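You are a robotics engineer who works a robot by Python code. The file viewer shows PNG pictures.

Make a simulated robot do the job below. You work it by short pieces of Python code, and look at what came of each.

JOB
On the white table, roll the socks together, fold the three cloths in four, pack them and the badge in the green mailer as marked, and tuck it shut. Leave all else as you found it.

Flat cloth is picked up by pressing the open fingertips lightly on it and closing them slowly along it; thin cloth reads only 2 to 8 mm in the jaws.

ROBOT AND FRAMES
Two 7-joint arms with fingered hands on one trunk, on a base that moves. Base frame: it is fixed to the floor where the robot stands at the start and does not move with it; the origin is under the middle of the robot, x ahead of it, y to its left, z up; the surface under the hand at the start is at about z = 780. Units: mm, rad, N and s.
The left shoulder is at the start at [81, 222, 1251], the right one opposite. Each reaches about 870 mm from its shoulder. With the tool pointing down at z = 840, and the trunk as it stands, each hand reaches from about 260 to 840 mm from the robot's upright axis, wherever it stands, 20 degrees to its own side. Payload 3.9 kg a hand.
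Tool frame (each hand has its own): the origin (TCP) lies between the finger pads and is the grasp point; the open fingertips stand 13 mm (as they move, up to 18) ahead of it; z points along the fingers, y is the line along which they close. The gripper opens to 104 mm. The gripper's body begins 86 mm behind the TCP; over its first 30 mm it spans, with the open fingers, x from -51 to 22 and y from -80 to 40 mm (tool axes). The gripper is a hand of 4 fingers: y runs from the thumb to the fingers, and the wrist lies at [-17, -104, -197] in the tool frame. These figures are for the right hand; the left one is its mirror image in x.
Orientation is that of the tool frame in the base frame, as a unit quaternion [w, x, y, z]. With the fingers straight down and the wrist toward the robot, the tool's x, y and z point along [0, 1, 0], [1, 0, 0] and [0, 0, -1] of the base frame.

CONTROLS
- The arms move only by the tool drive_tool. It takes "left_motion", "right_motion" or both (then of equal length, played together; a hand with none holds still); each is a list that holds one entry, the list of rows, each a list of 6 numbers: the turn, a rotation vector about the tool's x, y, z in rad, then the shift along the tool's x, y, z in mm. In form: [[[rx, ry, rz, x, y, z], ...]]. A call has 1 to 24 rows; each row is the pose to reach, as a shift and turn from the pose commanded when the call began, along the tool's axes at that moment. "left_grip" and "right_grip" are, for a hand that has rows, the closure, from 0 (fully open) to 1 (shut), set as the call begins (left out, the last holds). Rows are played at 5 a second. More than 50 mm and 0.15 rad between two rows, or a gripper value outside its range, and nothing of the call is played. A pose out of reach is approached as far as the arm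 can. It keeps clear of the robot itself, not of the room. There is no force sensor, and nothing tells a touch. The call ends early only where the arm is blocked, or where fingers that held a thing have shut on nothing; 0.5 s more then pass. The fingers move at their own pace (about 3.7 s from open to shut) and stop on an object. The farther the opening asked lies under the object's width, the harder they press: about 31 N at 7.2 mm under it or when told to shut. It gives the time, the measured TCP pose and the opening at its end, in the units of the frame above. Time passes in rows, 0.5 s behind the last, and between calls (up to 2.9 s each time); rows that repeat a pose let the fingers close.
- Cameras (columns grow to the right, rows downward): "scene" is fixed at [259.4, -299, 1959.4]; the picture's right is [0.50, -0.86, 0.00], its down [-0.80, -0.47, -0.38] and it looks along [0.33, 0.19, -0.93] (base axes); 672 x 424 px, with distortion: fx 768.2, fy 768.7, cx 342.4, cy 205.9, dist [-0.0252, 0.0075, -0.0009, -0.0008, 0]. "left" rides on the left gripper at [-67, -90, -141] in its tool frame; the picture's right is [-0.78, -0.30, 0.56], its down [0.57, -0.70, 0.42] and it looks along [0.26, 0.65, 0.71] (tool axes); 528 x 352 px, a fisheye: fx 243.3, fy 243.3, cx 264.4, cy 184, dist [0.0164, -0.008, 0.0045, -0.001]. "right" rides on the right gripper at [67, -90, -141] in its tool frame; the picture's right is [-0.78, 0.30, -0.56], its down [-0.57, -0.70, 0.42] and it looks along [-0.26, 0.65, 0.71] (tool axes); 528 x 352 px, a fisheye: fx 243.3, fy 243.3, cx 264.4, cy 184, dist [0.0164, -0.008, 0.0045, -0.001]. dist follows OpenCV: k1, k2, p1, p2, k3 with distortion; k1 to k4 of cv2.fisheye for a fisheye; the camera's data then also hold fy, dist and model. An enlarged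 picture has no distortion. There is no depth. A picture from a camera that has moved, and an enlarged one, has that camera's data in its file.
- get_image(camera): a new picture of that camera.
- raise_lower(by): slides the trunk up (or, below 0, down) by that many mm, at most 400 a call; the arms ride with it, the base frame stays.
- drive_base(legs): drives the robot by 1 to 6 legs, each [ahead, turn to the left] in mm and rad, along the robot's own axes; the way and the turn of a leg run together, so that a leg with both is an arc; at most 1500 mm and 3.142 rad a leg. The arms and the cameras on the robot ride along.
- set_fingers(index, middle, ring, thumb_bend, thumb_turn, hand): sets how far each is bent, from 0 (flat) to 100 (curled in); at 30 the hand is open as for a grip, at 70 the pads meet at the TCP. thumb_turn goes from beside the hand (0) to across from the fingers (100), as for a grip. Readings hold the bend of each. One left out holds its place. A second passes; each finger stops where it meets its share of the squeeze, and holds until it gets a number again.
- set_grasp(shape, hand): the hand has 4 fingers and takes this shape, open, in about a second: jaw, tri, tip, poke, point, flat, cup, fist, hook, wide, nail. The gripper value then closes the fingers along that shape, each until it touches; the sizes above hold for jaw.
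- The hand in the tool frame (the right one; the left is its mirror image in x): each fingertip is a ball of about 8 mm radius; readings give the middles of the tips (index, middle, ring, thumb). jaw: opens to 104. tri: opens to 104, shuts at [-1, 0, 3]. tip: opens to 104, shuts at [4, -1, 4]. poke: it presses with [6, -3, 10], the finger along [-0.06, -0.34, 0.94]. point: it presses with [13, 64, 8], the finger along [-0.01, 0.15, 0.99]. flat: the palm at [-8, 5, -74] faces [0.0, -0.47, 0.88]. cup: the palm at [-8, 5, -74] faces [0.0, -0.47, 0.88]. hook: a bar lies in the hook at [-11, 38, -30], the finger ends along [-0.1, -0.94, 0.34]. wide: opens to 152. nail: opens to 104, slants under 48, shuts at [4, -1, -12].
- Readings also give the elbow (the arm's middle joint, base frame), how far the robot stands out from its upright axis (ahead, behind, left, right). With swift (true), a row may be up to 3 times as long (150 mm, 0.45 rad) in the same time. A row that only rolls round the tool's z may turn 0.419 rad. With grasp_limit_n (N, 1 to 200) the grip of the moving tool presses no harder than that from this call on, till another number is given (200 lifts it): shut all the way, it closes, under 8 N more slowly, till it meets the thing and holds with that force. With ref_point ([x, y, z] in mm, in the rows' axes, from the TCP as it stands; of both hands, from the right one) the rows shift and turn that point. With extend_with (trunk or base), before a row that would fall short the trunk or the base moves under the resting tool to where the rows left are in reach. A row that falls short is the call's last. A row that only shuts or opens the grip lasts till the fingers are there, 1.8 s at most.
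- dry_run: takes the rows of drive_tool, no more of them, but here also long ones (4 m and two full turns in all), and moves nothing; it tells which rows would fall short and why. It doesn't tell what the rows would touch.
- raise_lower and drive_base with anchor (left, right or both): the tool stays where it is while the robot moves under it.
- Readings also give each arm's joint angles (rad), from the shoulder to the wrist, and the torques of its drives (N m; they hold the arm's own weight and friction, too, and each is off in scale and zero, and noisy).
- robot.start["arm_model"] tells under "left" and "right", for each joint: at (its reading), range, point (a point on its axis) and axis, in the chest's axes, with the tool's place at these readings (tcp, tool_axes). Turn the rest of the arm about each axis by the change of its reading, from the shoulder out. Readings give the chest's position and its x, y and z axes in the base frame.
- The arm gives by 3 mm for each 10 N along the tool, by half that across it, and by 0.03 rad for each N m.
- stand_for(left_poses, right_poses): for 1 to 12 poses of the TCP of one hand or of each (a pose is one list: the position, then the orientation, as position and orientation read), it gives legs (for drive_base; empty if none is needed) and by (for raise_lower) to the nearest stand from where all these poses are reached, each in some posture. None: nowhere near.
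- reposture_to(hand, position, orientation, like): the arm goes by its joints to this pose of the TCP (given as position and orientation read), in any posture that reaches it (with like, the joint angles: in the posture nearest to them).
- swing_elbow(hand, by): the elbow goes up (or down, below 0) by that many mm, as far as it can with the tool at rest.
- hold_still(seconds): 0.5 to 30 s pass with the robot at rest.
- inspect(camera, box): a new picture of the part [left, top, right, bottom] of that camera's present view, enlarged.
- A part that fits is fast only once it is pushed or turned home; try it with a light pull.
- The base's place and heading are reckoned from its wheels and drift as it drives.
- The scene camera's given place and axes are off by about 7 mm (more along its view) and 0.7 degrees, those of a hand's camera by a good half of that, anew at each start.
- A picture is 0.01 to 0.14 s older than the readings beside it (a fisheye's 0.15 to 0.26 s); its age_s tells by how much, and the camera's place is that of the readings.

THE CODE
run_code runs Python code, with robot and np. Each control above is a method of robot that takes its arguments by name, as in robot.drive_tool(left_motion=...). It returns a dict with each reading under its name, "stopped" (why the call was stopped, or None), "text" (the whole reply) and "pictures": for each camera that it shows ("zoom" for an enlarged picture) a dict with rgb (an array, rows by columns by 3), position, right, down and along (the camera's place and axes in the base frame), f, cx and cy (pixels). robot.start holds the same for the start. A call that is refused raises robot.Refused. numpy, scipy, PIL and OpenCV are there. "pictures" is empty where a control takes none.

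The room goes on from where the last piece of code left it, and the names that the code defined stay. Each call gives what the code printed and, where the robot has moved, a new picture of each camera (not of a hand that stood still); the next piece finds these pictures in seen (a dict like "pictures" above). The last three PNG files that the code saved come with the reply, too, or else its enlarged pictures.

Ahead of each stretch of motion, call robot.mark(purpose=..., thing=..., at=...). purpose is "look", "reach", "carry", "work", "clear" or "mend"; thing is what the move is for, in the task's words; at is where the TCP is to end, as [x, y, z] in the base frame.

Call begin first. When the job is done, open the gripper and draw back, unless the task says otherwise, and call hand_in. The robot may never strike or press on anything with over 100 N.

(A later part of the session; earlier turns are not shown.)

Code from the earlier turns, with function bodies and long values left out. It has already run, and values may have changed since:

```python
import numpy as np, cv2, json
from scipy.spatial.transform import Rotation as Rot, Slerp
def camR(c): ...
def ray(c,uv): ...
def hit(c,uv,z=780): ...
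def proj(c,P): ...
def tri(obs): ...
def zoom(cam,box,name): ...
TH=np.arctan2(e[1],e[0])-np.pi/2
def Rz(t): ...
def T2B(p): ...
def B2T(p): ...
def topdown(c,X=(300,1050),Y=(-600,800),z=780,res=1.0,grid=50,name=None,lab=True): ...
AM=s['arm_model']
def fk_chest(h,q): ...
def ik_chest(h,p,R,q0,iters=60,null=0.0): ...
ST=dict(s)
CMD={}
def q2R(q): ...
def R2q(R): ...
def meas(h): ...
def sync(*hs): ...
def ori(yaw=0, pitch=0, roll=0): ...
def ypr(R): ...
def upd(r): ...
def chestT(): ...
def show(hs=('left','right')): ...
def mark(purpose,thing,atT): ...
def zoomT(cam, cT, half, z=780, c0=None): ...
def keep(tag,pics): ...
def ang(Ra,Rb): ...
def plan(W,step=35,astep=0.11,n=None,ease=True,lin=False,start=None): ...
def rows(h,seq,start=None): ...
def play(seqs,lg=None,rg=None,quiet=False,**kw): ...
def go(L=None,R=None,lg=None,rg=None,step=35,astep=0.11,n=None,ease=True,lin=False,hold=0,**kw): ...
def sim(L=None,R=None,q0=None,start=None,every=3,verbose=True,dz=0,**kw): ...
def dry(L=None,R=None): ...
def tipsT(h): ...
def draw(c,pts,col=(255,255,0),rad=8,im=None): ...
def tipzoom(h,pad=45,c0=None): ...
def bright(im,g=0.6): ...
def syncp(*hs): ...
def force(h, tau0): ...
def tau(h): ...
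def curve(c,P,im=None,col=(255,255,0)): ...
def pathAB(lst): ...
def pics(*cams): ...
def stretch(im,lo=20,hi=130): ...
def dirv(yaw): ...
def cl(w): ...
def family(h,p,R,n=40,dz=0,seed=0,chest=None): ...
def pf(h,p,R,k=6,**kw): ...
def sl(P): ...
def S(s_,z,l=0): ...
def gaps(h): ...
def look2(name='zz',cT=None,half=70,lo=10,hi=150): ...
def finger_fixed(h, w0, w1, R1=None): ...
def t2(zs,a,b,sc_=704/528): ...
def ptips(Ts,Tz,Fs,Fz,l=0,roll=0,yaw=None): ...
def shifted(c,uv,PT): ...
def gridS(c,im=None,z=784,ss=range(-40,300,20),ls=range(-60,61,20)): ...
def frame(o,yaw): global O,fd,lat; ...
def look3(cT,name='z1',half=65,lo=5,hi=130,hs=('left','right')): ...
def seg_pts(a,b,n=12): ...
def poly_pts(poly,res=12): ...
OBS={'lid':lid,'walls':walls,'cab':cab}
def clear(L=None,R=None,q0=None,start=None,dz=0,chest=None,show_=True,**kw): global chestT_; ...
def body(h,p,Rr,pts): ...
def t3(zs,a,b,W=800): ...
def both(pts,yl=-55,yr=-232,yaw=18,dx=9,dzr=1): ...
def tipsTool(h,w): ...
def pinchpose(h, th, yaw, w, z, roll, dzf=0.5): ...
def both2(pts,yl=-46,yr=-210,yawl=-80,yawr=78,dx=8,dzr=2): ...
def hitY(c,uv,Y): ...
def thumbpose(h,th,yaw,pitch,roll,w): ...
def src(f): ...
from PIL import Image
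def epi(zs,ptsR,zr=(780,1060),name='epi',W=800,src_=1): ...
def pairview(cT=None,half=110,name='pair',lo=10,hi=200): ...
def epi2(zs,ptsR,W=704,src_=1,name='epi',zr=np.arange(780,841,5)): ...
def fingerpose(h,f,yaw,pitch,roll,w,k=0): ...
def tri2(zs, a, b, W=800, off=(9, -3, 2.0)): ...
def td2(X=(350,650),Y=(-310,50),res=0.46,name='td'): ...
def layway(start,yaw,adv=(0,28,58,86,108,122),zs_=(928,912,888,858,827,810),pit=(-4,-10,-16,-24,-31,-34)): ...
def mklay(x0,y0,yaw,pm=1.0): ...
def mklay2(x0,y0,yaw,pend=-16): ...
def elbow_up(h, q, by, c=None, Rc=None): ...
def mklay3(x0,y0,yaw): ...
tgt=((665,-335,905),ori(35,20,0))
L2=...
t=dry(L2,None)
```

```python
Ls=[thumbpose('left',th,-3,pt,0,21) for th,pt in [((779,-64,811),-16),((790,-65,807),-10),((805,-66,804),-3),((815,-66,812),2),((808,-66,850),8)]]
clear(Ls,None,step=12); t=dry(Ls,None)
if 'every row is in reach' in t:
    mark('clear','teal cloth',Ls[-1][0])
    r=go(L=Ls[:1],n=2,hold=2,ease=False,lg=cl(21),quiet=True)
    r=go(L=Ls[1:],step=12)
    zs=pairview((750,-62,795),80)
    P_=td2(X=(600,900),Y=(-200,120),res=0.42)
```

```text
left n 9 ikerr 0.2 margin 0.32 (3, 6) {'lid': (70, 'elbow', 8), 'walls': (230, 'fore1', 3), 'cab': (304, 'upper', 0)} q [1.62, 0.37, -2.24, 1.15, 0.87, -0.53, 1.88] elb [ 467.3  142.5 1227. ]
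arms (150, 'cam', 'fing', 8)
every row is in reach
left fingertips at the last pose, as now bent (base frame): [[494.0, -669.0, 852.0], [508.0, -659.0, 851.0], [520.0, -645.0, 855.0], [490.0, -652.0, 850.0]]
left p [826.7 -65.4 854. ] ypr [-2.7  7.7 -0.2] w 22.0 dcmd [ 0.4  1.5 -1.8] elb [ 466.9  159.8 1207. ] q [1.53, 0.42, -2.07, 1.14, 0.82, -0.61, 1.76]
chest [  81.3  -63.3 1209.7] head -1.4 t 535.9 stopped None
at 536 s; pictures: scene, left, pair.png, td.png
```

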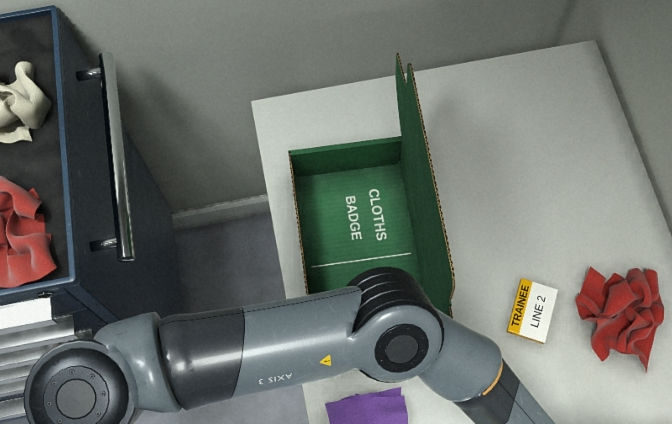

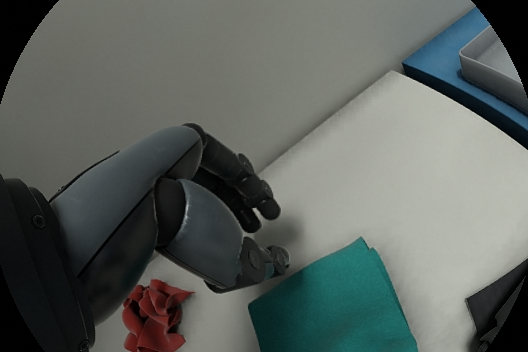

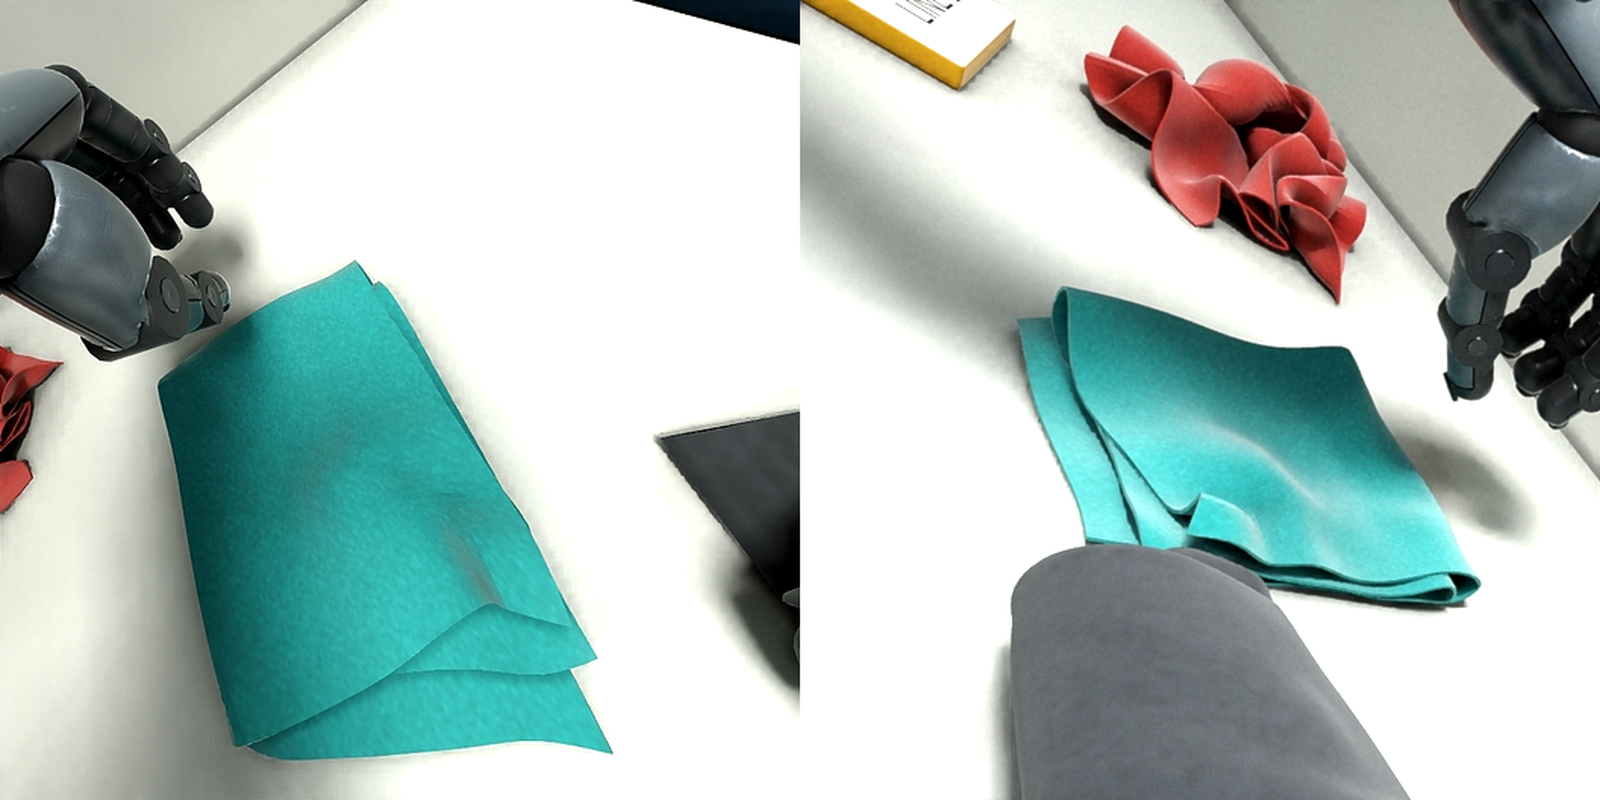

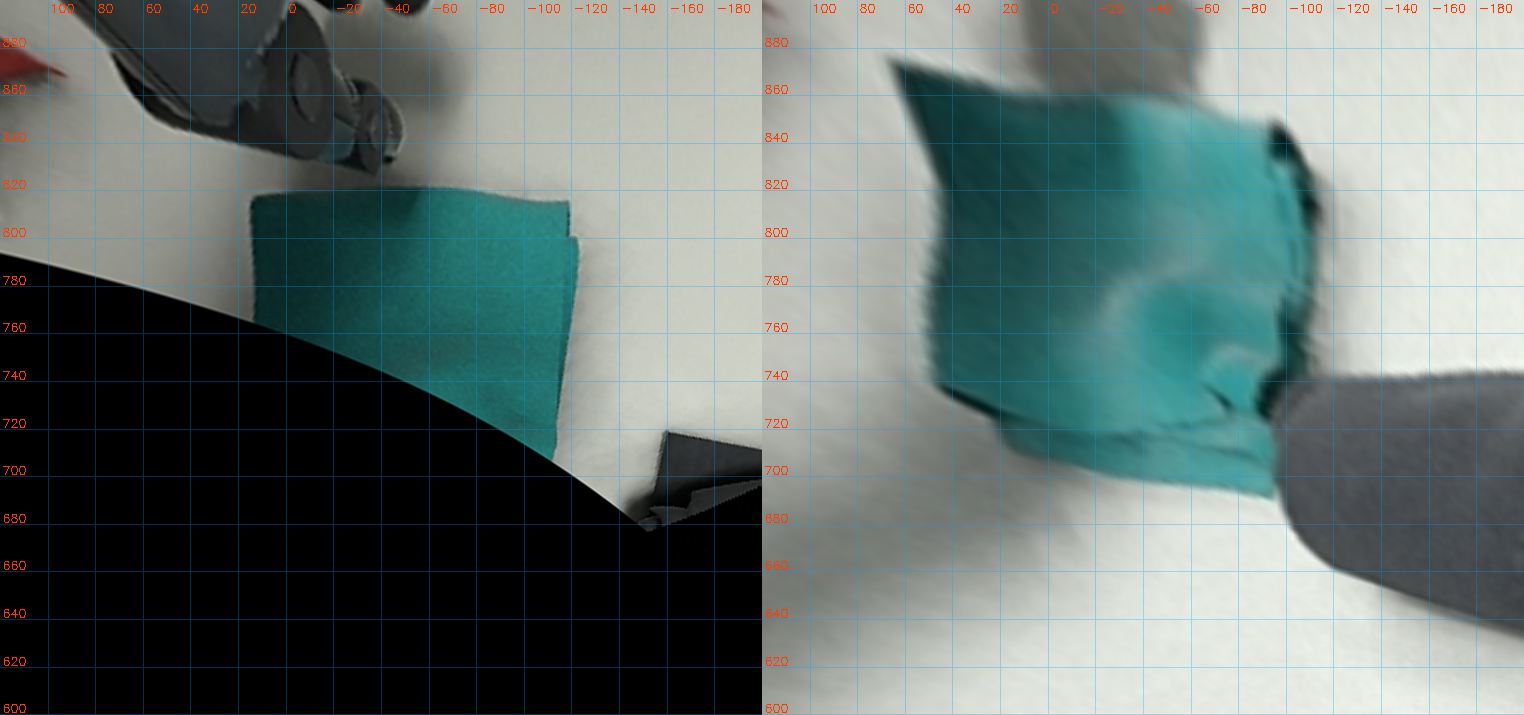

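```python
def presspose(h,c,yaw,w,z,roll):
    p,Rr=pinchpose(h,(0,0),yaw,w,z,roll,0.2); return np.array([c[0],c[1],p[2]]),Rr
path=[((846,170),40),((824,102),38),((760,74),36),((680,70),36),((612,48),34),((580,-5),30),((556,-70),26),((512,-120),22),((445,-142),20)]
hov=presspose('left',(840,160),40,14,850,8)
Ld=[presspose('left',c,y,14,788,8) for c,y in path]
print(ypr(Ld[0][1]),Ld[0][0])
res=clear([((830,30,875),ori(20,6,4)),hov,Ld[0]],None)
clear(Ld[1:],[((560,-370,925),ori(40,15,0))],q0=res,start={'left':Ld[0],'right':CMD['right']})
dry([hov]+Ld,None)
```

```text
[40.  3.  8.] [846. 170. 792.]
left n 11 ikerr 0.1 margin 0.49 (3, 6) {'lid': (5, 'fore1', 10), 'walls': (158, 'fore1', 10), 'cab': (288, 'upper', 10)} q [1.3, 0.31, -2.07, 0.57, 1.29, -0.92, 1.61] elb [ 451.5  152.3 1131.4]
arms (156, 'cam', 'fing', 0)
left n 18 ikerr 0.3 margin 0.34 (7, 17) {'lid': (10, 'elbow', 0), 'walls': (110, 'fing', 8), 'cab': (290, 'upper', 0)} q [1.55, 0.11, -2.02, 1.92, 0.96, -1.6, 2.66] elb [ 453.5   72.9 1187.1]
right n 18 ikerr 0.2 margin 0.14 (3, 17) {'lid': (448, 'fing', 0), 'walls': (517, 'fing', 0), 'cab': (711, 'upper', 0)} q [1.95, 1.82, -2.42, 2.18, 2.47, -0.15, -0.98] elb [ 197.5 -558.4 1313.6]
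arms (120, 'cam', 'fing', 14)
every row is in reach
left fingertips at the last pose, as now bent (base frame): [[200.0, -443.0, 789.0], [209.0, -426.0, 792.0], [218.0, -409.0, 798.0], [171.0, -419.0, 789.0]]
at 536 s; pictures: scene
```

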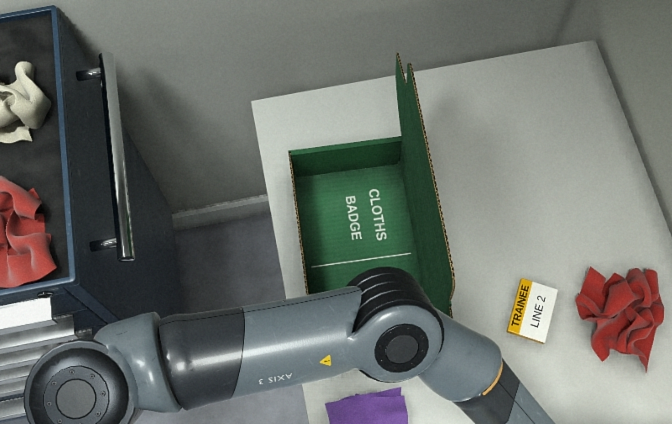

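```python
Lw=[((700,-60,920),ori(-15,8,0)),((540,-30,950),ori(-55,12,0)),((445,140,930),ori(-85,15,0))]
res=clear(Lw,None); dry(Lw,None)
tipF=np.array([-11,105,-21.])
def flatpose(f,yaw,pitch,roll=0):
    Rr=ori(yaw,pitch,roll); return np.array(f,float)-Rr@tipF,Rr
for pt in (0,6,12,18):
    Rw=[flatpose((800,-60,900),33,pt),flatpose((838,152,850),33,pt),flatpose((840,155,792),33,pt)]
    print(pt); clear([Lw[-1]],Rw,q0={'left':res['left']},start={'left':(np.array(Lw[-1][0],float),Lw[-1][1]),'right':CMD['right']})
```

```text
left n 18 ikerr 0.1 margin 0.18 (4, 13) {'lid': (39, 'palm', 15), 'walls': (60, 'thumb', 17), 'cab': (246, 'cam', 17)} q [1.45, 1.87, -2.2, 2.19, -0.33, 0.66, 1.1] elb [ 204.5  433.9 1293.2]
arms (152, 'cam', 'fing', 0)
every row is in reach
left fingertips at the last pose, as now bent (base frame): [[380.0, -249.0, 932.0], [394.0, -262.0, 932.0], [410.0, -275.0, 935.0], [411.0, -228.0, 923.0]]
0
left n 16 ikerr 0.0 margin 0.33 (4, 0) {'lid': (45, 'wrist', 15), 'walls': (60, 'thumb', 0), 'cab': (246, 'cam', 0)} q [1.45, 1.87, -2.2, 2.19, -0.33, 0.66, 1.1] elb [ 204.5  433.9 1293.2]
right n 16 ikerr 15.5 margin 0.03 (5, 4) {'lid': (44, 'cam', 13), 'walls': (89, 'cam', 15), 'cab': (522, 'cam', 14)} q [1.34, -0.22, -1.97, 0.43, 1.53, -0.44, 0.61] elb [ 396.7 -147.9 1112.2]
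arms (105, 'fing', 'cam', 12)
6
left n 16 ikerr 0.0 margin 0.33 (4, 0) {'lid': (45, 'wrist', 15), 'walls': (60, 'thumb', 0), 'cab': (246, 'cam', 0)} q [1.45, 1.87, -2.2, 2.19, -0.33, 0.66, 1.1] elb [ 204.5  433.9 1293.2]
right n 16 ikerr 22.9 margin 0.03 (3, 5) {'lid': (38, 'cam', 13), 'walls': (81, 'cam', 15), 'cab': (507, 'elbow', 15)} q [1.33, -0.36, -2.54, 0.27, 2.09, -0.25, 0.58] elb [ 375.6 -129.6 1095.6]
arms (98, 'fing', 'cam', 12)
12
left n 16 ikerr 0.0 margin 0.33 (4, 0) {'lid': (45, 'wrist', 15), 'walls': (60, 'thumb', 0), 'cab': (246, 'cam', 0)} q [1.45, 1.87, -2.2, 2.19, -0.33, 0.66, 1.1] elb [ 204.5  433.9 1293.2]
right n 16 ikerr 23.8 margin 0.03 (5, 2) {'lid': (38, 'cam', 13), 'walls': (78, 'cam', 15), 'cab': (500, 'elbow', 15)} q [1.18, -0.37, -2.54, 0.16, 1.74, -0.14, 0.82] elb [ 358.6 -135.6 1064.8]
arms (93, 'fing', 'cam', 12)
18
left n 16 ikerr 0.0 margin 0.33 (4, 0) {'lid': (45, 'wrist', 15), 'walls': (60, 'thumb', 0), 'cab': (246, 'cam', 0)} q [1.45, 1.87, -2.2, 2.19, -0.33, 0.66, 1.1] elb [ 204.5  433.9 1293.2]
right n 16 ikerr 32.8 margin 0.03 (5, 3) {'lid': (42, 'cam', 13), 'walls': (79, 'cam', 14), 'cab': (497, 'upper', 15)} q [0.99, -0.33, -1.52, 0.06, -0.28, 0.01, 1.71] elb [ 348.6 -138.8 1050. ]
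arms (90, 'fing', 'cam', 12)
at 536 s; pictures: scene
```

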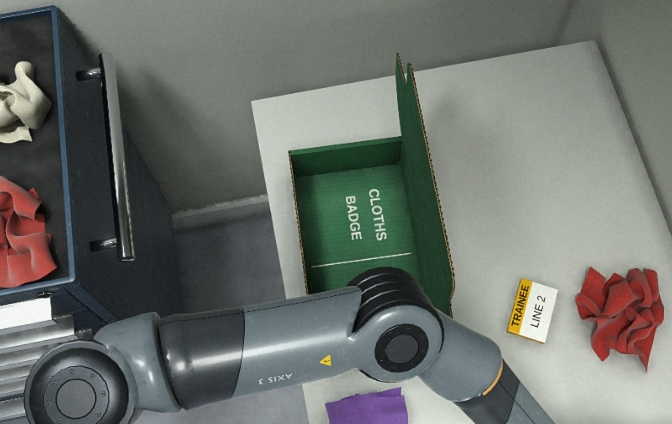

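```python
for pt in (6,14):
    Rw=[flatpose((800,-60,900),33,pt),flatpose((838,152,850),33,pt),flatpose((842,157,792),33,pt)]
    dry(None,Rw)
    for dz in (-50,-90):
        print(pt,dz); clear([Lw[-1]],Rw,q0={'left':res['left']},start={'left':(np.array(Lw[-1][0],float),Lw[-1][1]),'right':CMD['right']},dz=dz)
```

```text
right hand would fall short: row 2, 3 (row 2: joint 3, 5 at its end (1 is at the shoulder); short by 167.0 mm and 0.035 rad; the last pose is in reach with the trunk moved by -250.0 mm; with extend_with the robot looks for a place from which the rows are in reach)
right fingertips at the last pose, as now bent (base frame): [[605.0, -485.0, 759.0], [599.0, -505.0, 759.0], [594.0, -525.0, 762.0], [555.0, -481.0, 755.0]]
6 -50
left n 16 ikerr 0.1 margin 0.29 (4, 0) {'lid': (45, 'wrist', 15), 'walls': (60, 'thumb', 0), 'cab': (210, 'upper', 0)} q [1.54, 1.99, -2.15, 2.23, -0.45, 0.77, 1.3] elb [ 174.9  433.6 1249.3]
right n 16 ikerr 22.1 margin 0.03 (5, 1) {'lid': (38, 'cam', 13), 'walls': (81, 'cam', 15), 'cab': (517, 'cam', 13)} q [1.62, -0.26, -2.54, 0.51, 2.83, -0.23, 0.02] elb [ 407.6 -132.3 1118.6]
arms (97, 'fing', 'cam', 12)
6 -90
left n 16 ikerr 0.0 margin 0.26 (4, 0) {'lid': (45, 'wrist', 15), 'walls': (60, 'thumb', 0), 'cab': (171, 'upper', 15)} q [1.61, 2.06, -2.09, 2.25, -0.5, 0.86, 1.43] elb [ 155.8  432.5 1210.4]
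right n 16 ikerr 18.9 margin 0.03 (5, 0) {'lid': (38, 'cam', 13), 'walls': (81, 'cam', 15), 'cab': (517, 'cam', 13)} q [1.82, -0.21, -2.54, 0.74, 2.83, -0.18, 0.13] elb [ 412.6 -127.8 1133.4]
arms (97, 'fing', 'cam', 12)
right hand would fall short: row 2, 3 (row 2: joint 3, 5 at its end (1 is at the shoulder); short by 189.0 mm and 0.017 rad; the last pose is in reach with the trunk moved by -300.0 mm; with extend_with the robot looks for a place from which the rows are in reach)
right fingertips at the last pose, as now bent (base frame): [[610.0, -487.0, 749.0], [605.0, -506.0, 749.0], [598.0, -526.0, 752.0], [562.0, -483.0, 738.0]]
14 -50
left n 16 ikerr 0.1 margin 0.29 (4, 0) {'lid': (45, 'wrist', 15), 'walls': (60, 'thumb', 0), 'cab': (210, 'upper', 0)} q [1.54, 1.99, -2.15, 2.23, -0.45, 0.77, 1.3] elb [ 174.9  433.6 1249.3]
right n 16 ikerr 24.9 margin 0.03 (5, 1) {'lid': (39, 'cam', 13), 'walls': (78, 'cam', 15), 'cab': (497, 'upper', 15)} q [1.3, -0.37, -2.54, 0.06, 2.72, -0.25, -0.07] elb [ 371.  -128.1 1039.9]
arms (91, 'fing', 'cam', 12)
14 -90
left n 16 ikerr 0.0 margin 0.26 (4, 0) {'lid': (45, 'wrist', 15), 'walls': (60, 'thumb', 0), 'cab': (171, 'upper', 15)} q [1.61, 2.06, -2.09, 2.25, -0.5, 0.86, 1.43] elb [ 155.8  432.5 1210.4]
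right n 16 ikerr 24.0 margin 0.03 (5, 1) {'lid': (39, 'cam', 13), 'walls': (78, 'cam', 15), 'cab': (511, 'cam', 13)} q [1.75, -0.2, -2.54, 0.75, 2.83, 0.01, 0.07] elb [ 416.4 -136.  1115.9]
arms (91, 'fing', 'cam', 12)
at 536 s; pictures: scene
```

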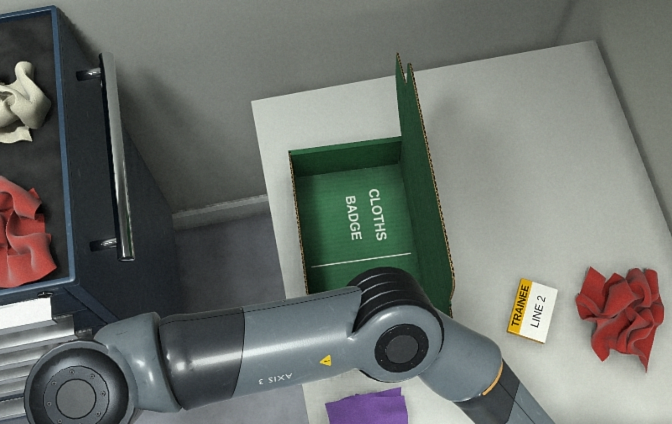

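```python
def chest_at(turn=0,fwd=0,z=None):
    c,Rc=chestT(); Rn=Rz(np.radians(turn))@Rc; c=c+Rn[:,0]*fwd
    if z is not None: c=np.array([c[0],c[1],z])
    return c,Rn
rng_=np.random.default_rng(1)
def best_ik(h,p,Rr,chest,n=25,top=2):
    global chestT_
    c,Rc=chest; chestT_=chest; rg=np.array(AM[h]['range']); out=[]
    for k in range(n):
        q0=rg[:,0]+(rg[:,1]-rg[:,0])*(0.15+0.7*rng_.random(7))
        q,ep,er,pts=ik_chest(h,Rc.T@(np.array(p,float)-c),Rc.T@Rr,q0,iters=80)
        if ep<1 and er<0.01:
            mg=np.minimum(q-rg[:,0],rg[:,1]-q).min()
            parts=body(h,np.array(p,float),Rr,pts)
            dl={on:round(float(min(np.linalg.norm(P_[:,None]-ob[None],axis=2).min()-r_ for nm,P_,r_ in parts))) for on,ob in OBS.items()}
            out.append((round(float(mg),2),np.round(q,2).tolist(),dl,(Rc@pts[3]+c).round().tolist()))
    out.sort(key=lambda a:-a[0]); return out[:top]
for turn in (0,12,22):
    for z in (1210,1140):
        print(turn,z,best_ik('right',*flatpose((845,160,792),35,8),chest_at(turn,0,z),top=1))
print(robot.stand_for(right_poses=[list(T2B(np.array([850,170,795.])))+list(np.roll(Rot.from_matrix(Rz(TH)@ori(38,8,0)).as_quat(),1))])['text'])
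```

```text
0 1210 []
0 1140 [(0.42, [1.18, 0.02, -1.41, 0.81, 0.7, -0.57, 0.78], {'lid': 55, 'walls': 86, 'cab': 524}, [417.0, -217.0, 1025.0])]
12 1210 [(0.71, [1.15, 0.31, -1.75, 0.94, 0.48, -0.41, 1.36], {'lid': 55, 'walls': 86, 'cab': 524}, [468.0, -225.0, 1096.0])]
12 1140 [(0.85, [1.17, 0.45, -1.56, 1.2, 0.56, -0.6, 1.17], {'lid': 55, 'walls': 86, 'cab': 524}, [480.0, -258.0, 1048.0])]
22 1210 [(0.99, [0.94, 0.59, -1.48, 1.2, 0.32, -0.55, 1.31], {'lid': 55, 'walls': 86, 'cab': 524}, [493.0, -252.0, 1077.0])]
22 1140 [(1.07, [0.9, 0.67, -1.25, 1.41, 0.42, -0.74, 1.08], {'lid': 55, 'walls': 86, 'cab': 524}, [493.0, -277.0, 1011.0])]
legs: [[0.0, 1.107], [167.7, 0.0], [0.0, -0.845]]
by: -100.0
at 536 s; pictures: scene
```

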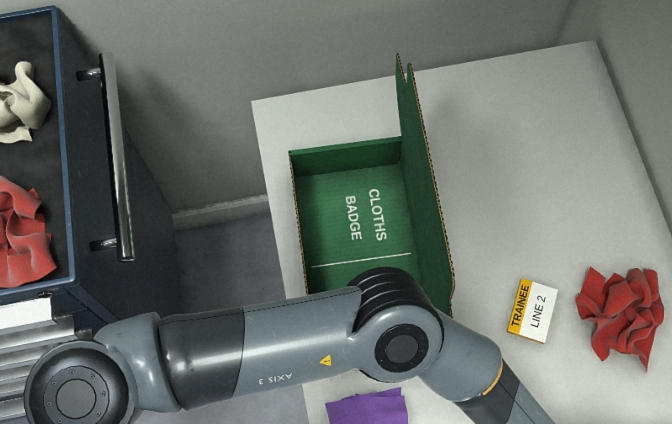

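```python
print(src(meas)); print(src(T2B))
def quatB(Rr):
    q=Rot.from_matrix(Rz(TH)@Rr).as_quat(); return [float(q[3]),float(q[0]),float(q[1]),float(q[2])]
print(np.round(quatB(meas('right')[1]),3), ST['right_orientation'])
Lw=[((700,-60,930),ori(-15,8,0)),((535,-30,985),ori(-55,12,0)),((440,140,1000),ori(-85,15,0))]
res=clear(Lw,None); t=dry(Lw,None)
if 'every row is in reach' in t:
    mark('clear','teal cloth',Lw[-1][0])
    r=go(L=Lw,lg=cl(33),step=42,astep=0.13)
```

```text
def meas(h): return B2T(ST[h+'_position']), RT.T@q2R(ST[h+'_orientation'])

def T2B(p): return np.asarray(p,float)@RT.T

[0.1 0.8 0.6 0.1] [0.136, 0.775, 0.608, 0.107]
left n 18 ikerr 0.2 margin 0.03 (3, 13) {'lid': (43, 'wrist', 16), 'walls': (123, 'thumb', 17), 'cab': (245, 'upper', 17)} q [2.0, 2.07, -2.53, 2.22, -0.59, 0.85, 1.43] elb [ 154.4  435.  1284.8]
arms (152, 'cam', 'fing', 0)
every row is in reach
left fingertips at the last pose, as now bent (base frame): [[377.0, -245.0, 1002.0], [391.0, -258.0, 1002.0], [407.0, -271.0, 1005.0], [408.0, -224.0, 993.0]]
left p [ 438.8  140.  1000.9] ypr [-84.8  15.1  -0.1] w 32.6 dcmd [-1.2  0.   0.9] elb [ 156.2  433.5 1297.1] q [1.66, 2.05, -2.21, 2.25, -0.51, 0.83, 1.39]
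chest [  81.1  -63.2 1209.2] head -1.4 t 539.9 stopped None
at 540 s; pictures: scene, left
```

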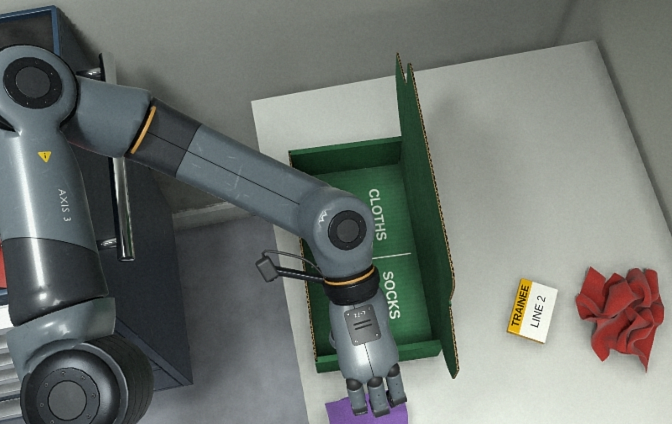

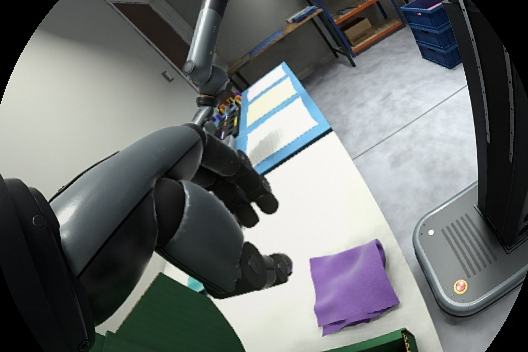

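```python
tp,tR=np.array([715,-70,955.]),ori(33,8,0)
c,Rc=chestT()
ql,ep,er,pts=ik_chest('right',Rc.T@(tp-c),Rc.T@tR,[1.1,0.6,-1.4,1.5,0.6,-0.6,0.9]); print(ql.round(2).tolist(),ep,er)
mark('reach','red cloth',(758,105,765+40))
r=upd(robot.reposture_to(hand='right',position=[float(v) for v in T2B(tp)],orientation=quatB(tR),like=[float(v) for v in ql])); sync('right'); show()
r=upd(robot.set_grasp(shape='flat',hand='right'))
print(np.round(ST['right_fingertips'],1).tolist())
```

```text
[1.2, 0.85, -1.35, 1.79, 0.78, -0.78, 0.9] 0.00166752802615113 4.68023783287249e-06
left p [ 439.5  140.  1000.8] ypr [-84.8  15.   -0.2] w 32.6 dcmd [-0.5  0.   0.8] elb [ 157.5  433.3 1296.1] q [1.68, 2.05, -2.22, 2.25, -0.52, 0.83, 1.39]
right p [714.8 -70.3 954.1] ypr [33.1  7.8  0.1] w 32.5 dcmd [0. 0. 0.] elb [ 405.3 -437.  1163.9] q [1.16, 0.84, -1.31, 1.79, 0.78, -0.8, 0.87]
chest [  81.2  -63.1 1208.9] head -1.4 t 543.3 stopped None
[[15.5, 92.3, -20.2], [-10.9, 101.0, -13.0], [-38.7, 90.9, -17.0], [45.0, 52.7, -45.6]]
at 544 s; pictures: scene, right
```

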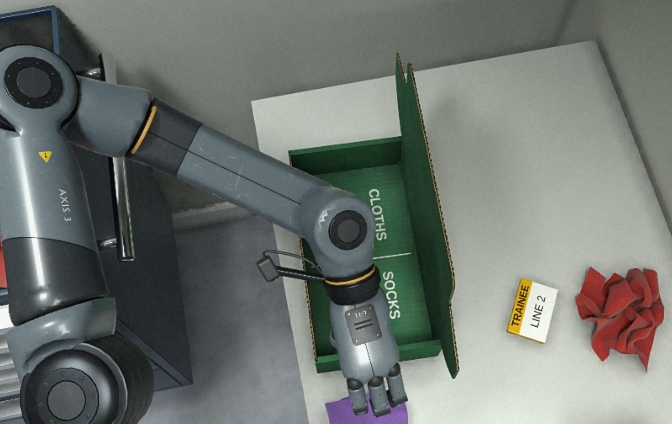

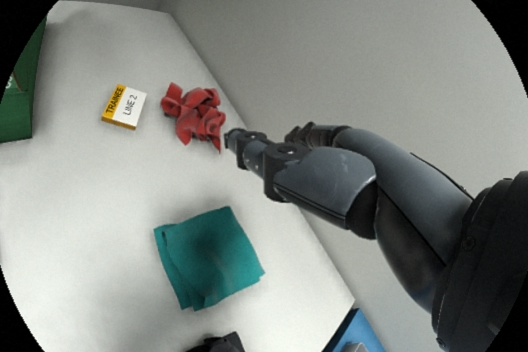

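```python
tipF=np.array([-10.9,101.0,-13.0])
upd(robot.raise_lower(by=-70)); sync(); show()
Rw=[flatpose((835,110,880),35,8,0),flatpose((845,158,850),35,8,-2)]
clear(None,Rw); t=dry(None,Rw+[flatpose((848,164,790),35,8,-2)])
if 'every row is in reach' in t:
    r=go(R=Rw,step=35)
    P_=pics('right','scene')
    z=zoomT('right',(865,190),100,z=790,c0=P_['right'])
    Image.fromarray(stretch(z['rgb'],10,220)).resize((900,900),Image.LANCZOS).save('red.png')
    topdown(z,X=(680,985),Y=(60,320),z=786,res=0.33,grid=20,name='td')
```

```text
left p [439.8 139.8 931.2] ypr [-84.8  15.   -0.2] w 32.6 dcmd [0. 0. 0.] elb [ 157.5  433.3 1227. ] q [1.64, 2.05, -2.18, 2.25, -0.51, 0.82, 1.39]
right p [715.2 -70.2 885.4] ypr [33.   7.9  0. ] w 96.0 dcmd [0. 0. 0.] elb [ 405.9 -436.2 1094.1] q [1.16, 0.84, -1.31, 1.79, 0.78, -0.8, 0.86]
chest [  80.8  -63.2 1138.8] head -1.4 t 545.6 stopped None
right n 7 ikerr 0.0 margin 0.54 (2, 6) {'lid': (42, 'cam', 6), 'walls': (110, 'cam', 6), 'cab': (521, 'cam', 6)} q [1.29, 0.14, -1.42, 1.02, 0.76, -0.7, 0.85] elb [ 437.8 -240.9 1062.2]
arms (111, 'fing', 'cam', 6)
every row is in reach
right fingertips at the last pose, as now bent (base frame): [[684.0, -497.0, 799.0], [688.0, -527.0, 796.0], [673.0, -552.0, 801.0], [649.0, -464.0, 815.0]]
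right p [758.2 110.1 822.6] ypr [35.   8.1 -1.9] w 96.0 dcmd [-0.4 -0.1 -0.1] elb [ 437.1 -242.2 1060. ] q [1.28, 0.14, -1.41, 1.03, 0.74, -0.7, 0.84]
chest [  81.   -63.  1139.5] head -1.4 t 547.5 stopped None
at 547 s; pictures: scene, right, left, red.png, td.png
```

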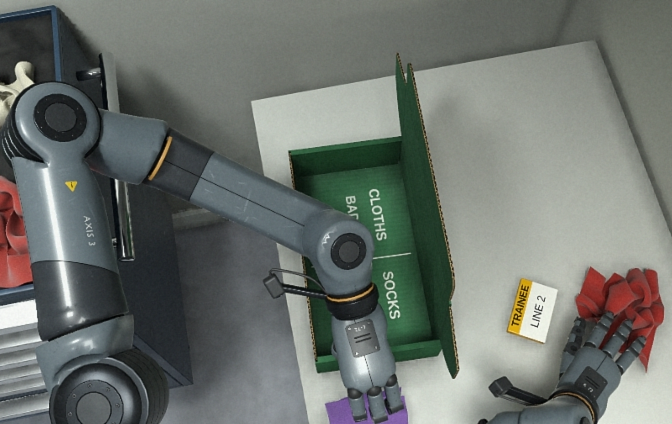

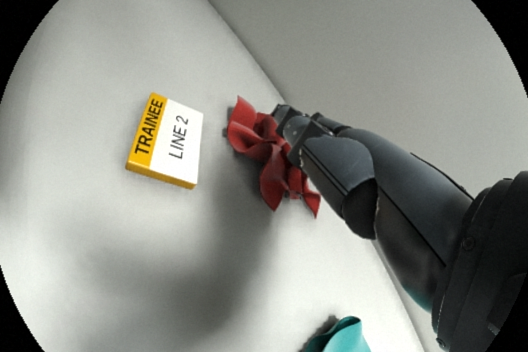

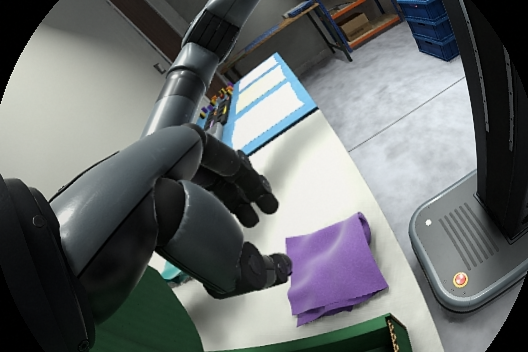

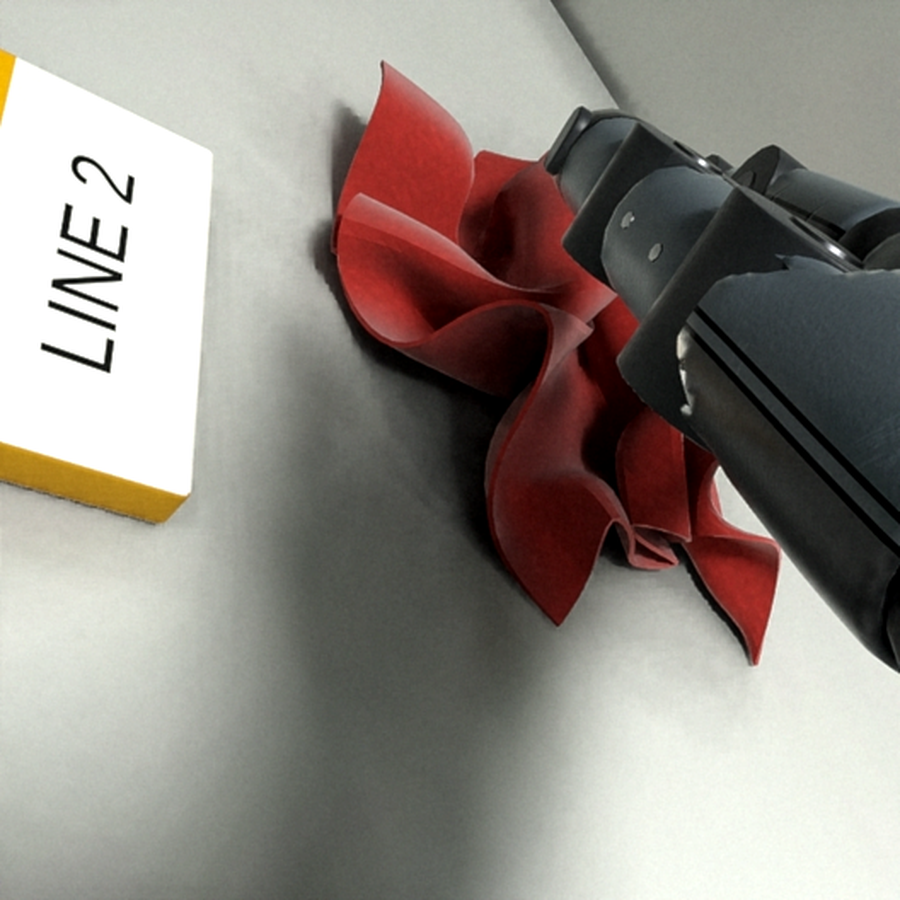

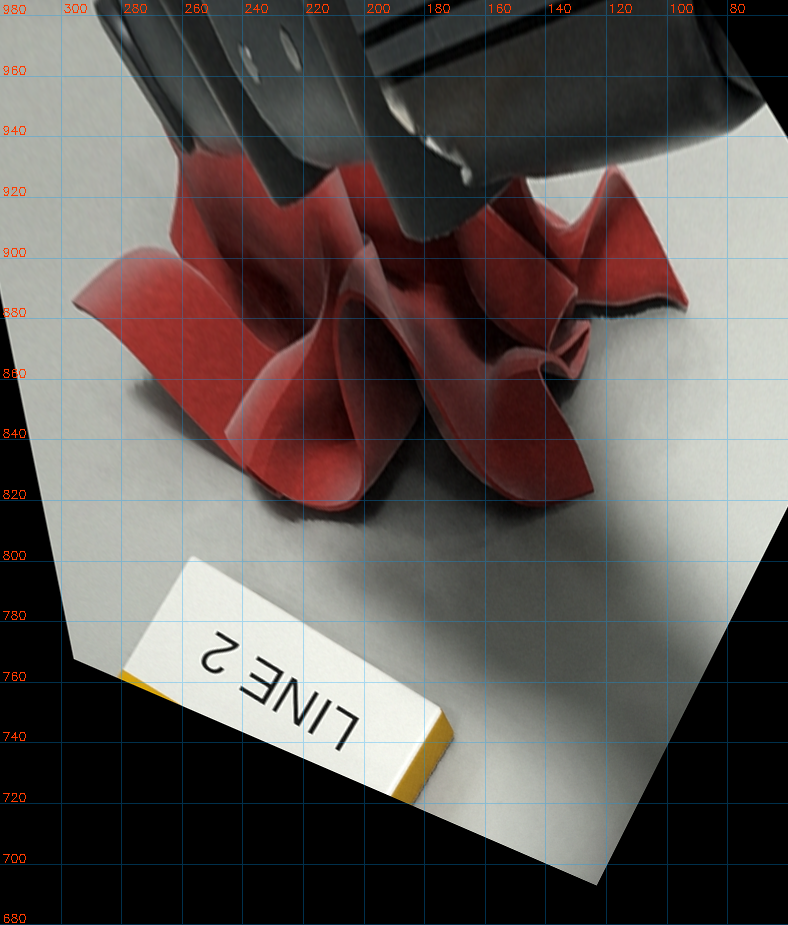

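```python
Rw=[flatpose((851,161,815),35,8,-2),flatpose((852,162,790),35,8,-2)]
clear(None,Rw)
mark('reach','red cloth',Rw[-1][0])
r=go(R=Rw,step=16)
print(tipsT('right').round(1), np.round(ST['right_fingertips'],1).tolist())
z=zoomT('scene',(850,170),110,z=790)
Image.fromarray(stretch(z['rgb'],10,190)).resize((1000,int(1000*z['rgb'].shape[0]/z['rgb'].shape[1])),Image.LANCZOS).save('red.png')
```

```text
right n 2 ikerr 0.1 margin 0.38 (2, 1) {'lid': (50, 'cam', 0), 'walls': (84, 'cam', 1), 'cab': (525, 'cam', 0)} q [1.23, -0.02, -1.47, 0.74, 0.77, -0.55, 0.78] elb [ 418.4 -202.1 1036.6]
arms (116, 'fing', 'cam', 0)
right p [765.4 114.3 762.4] ypr [35.1  8.3 -1.9] w 96.0 dcmd [-0.2  0.1 -0.3] elb [ 417.7 -203.9 1033.9] q [1.22, -0.02, -1.45, 0.74, 0.74, -0.56, 0.78]
chest [  80.9  -62.9 1139.5] head -1.4 t 548.9 stopped None
[[829.2 180.3 799.1]
 [854.3 164.5 796.7]
 [862.8 135.6 801.5]
 [781.1 177.5 816.3]] [[16.5, 94.5, -23.8], [-10.8, 105.5, -18.9], [-39.5, 96.6, -24.1], [41.1, 56.5, -47.6]]
at 549 s; pictures: scene, right, red.png
```

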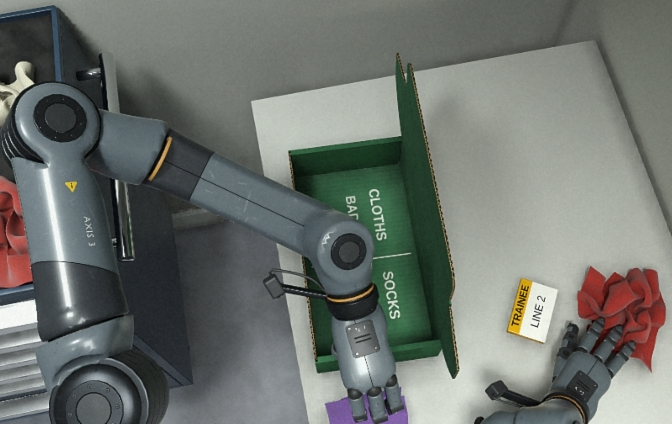

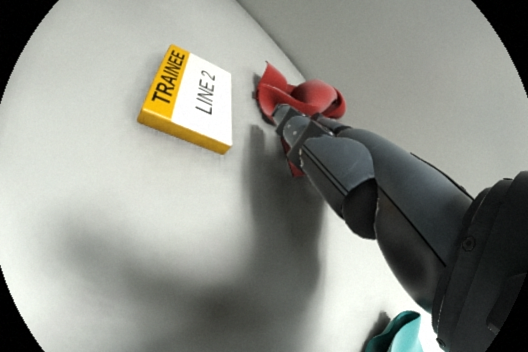

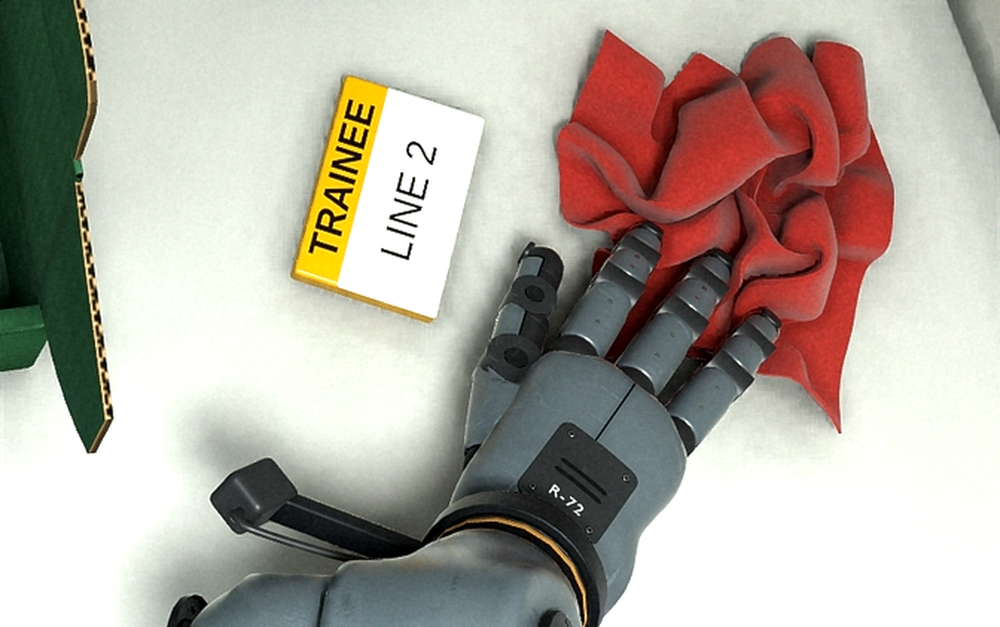

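```python
tipF=np.array([-10.8,105.5,-18.9])
Rw=[flatpose((854,164,789.5),35,8,-2)]
r=go(R=Rw,n=1,hold=1)
print(tipsT('right').round(1), np.round(ST['right_fingertips'],1).tolist())
Rw=[flatpose((846,125,789.5),35,8,-2),flatpose((815,86,789.5),35,8,-2),flatpose((770,70,789.5),35,8,-2)]
clear(None,Rw)
```

```text
right p [765.  113.5 755.7] ypr [35.   8.7 -2. ] w 96.0 dcmd [ 0.2 -0.4 -0. ] elb [ 415.5 -201.8 1030. ] q [1.21, -0.03, -1.46, 0.72, 0.73, -0.54, 0.79]
chest [  80.8  -63.  1139.5] head -1.4 t 549.9 stopped None
[[829.4 180.8 794.4]
 [854.  164.4 791.6]
 [863.2 135.8 796.4]
 [780.6 176.5 809.8]] [[17.4, 96.1, -25.1], [-10.0, 106.4, -19.8], [-38.9, 98.3, -24.9], [41.1, 56.5, -47.6]]
right n 5 ikerr 0.2 margin 0.46 (2, 0) {'lid': (67, 'cam', 0), 'walls': (97, 'cam', 0), 'cab': (513, 'cam', 4)} q [0.99, 0.48, -1.42, 1.52, 0.38, -0.76, 1.03] elb [ 406.2 -358.4 1007.9]
arms (103, 'fing', 'cam', 4)
at 550 s; pictures: scene, right
```

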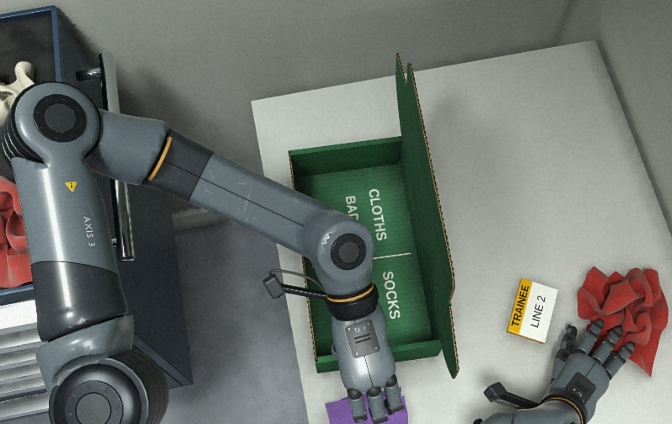

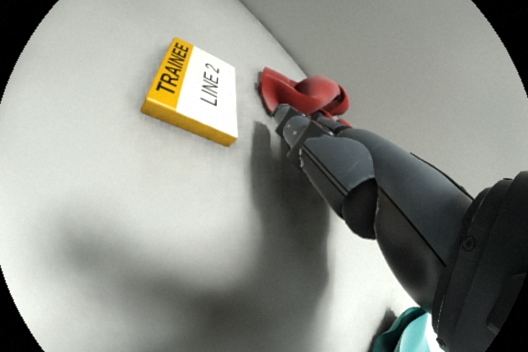

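```python
Rw=[flatpose((846,126,788.5),35,4,-2),flatpose((815,88,788.5),33,-3,-2),flatpose((765,72,788.5),32,-8,-2)]
clear(None,Rw)
mark('carry','red cloth',flatpose((478,-165,788.5),68,-8,-2)[0])
r=go(R=Rw,step=22)
print(tipsT('right').round(1), np.round(ST['right_fingertips'],1).tolist())
z=zoomT('scene',(790,130),130,z=790)
Image.fromarray(stretch(z['rgb'],10,190)).resize((1000,int(1000*z['rgb'].shape[0]/z['rgb'].shape[1])),Image.LANCZOS).save('red.png')
```

```text
right n 6 ikerr 0.1 margin 0.44 (2, 0) {'lid': (59, 'cam', 5), 'walls': (96, 'cam', 0), 'cab': (507, 'cam', 5)} q [1.18, 0.41, -1.4, 1.47, 0.83, -1.02, 0.87] elb [ 434.  -324.  1050.8]
arms (82, 'fing', 'cam', 5)
right p [668.8  23.3 785.2] ypr [32.2 -7.2 -1.9] w 96.0 dcmd [-0.  -0.5  1.1] elb [ 436.8 -327.6 1059. ] q [1.21, 0.43, -1.44, 1.49, 0.84, -0.99, 0.91]
chest [  80.8  -63.  1139.2] head -1.4 t 552.3 stopped None
[[742.3  91.2 797.5]
 [765.2  73.  791.9]
 [774.2  43.4 797.8]
 [698.3  92.4 824. ]] [[17.4, 96.1, -25.1], [-10.0, 106.4, -19.8], [-40.0, 97.6, -23.7], [41.1, 56.5, -47.6]]
at 553 s; pictures: scene, right, red.png
```

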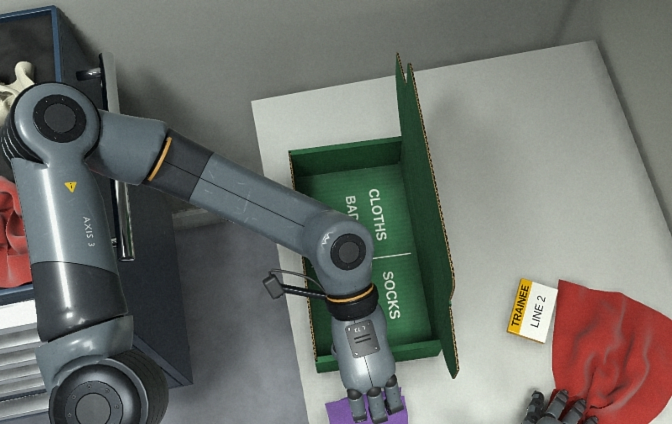

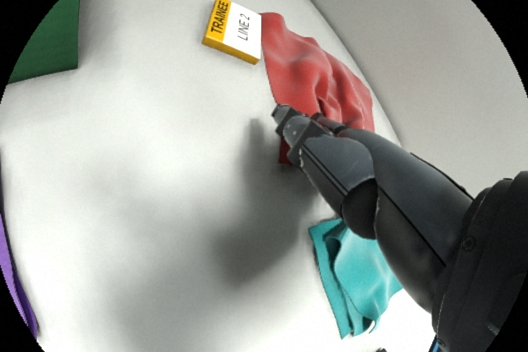

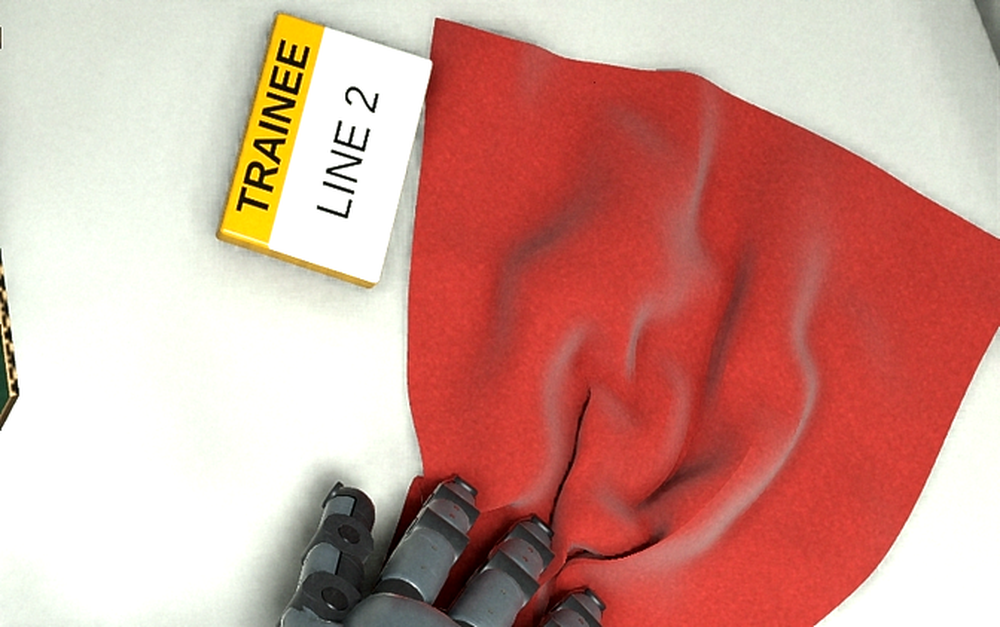

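```python
P_=pics('scene','right','left')
a=topdown(P_['scene'],X=(660,1000),Y=(-60,330),z=784,res=0.5,grid=20)
b=topdown(P_['right'],X=(660,1000),Y=(-60,330),z=786,res=0.5,grid=20)
Image.fromarray(np.hstack([a,b])).save('td.png')
z=robot.inspect(camera='right',box=[230,0,430,280])['pictures']['zoom']
Image.fromarray(stretch(z['rgb'],10,220)).resize((900,900),Image.LANCZOS).save('red.png')
```

```text
at 553 s; pictures: td.png, red.png
```

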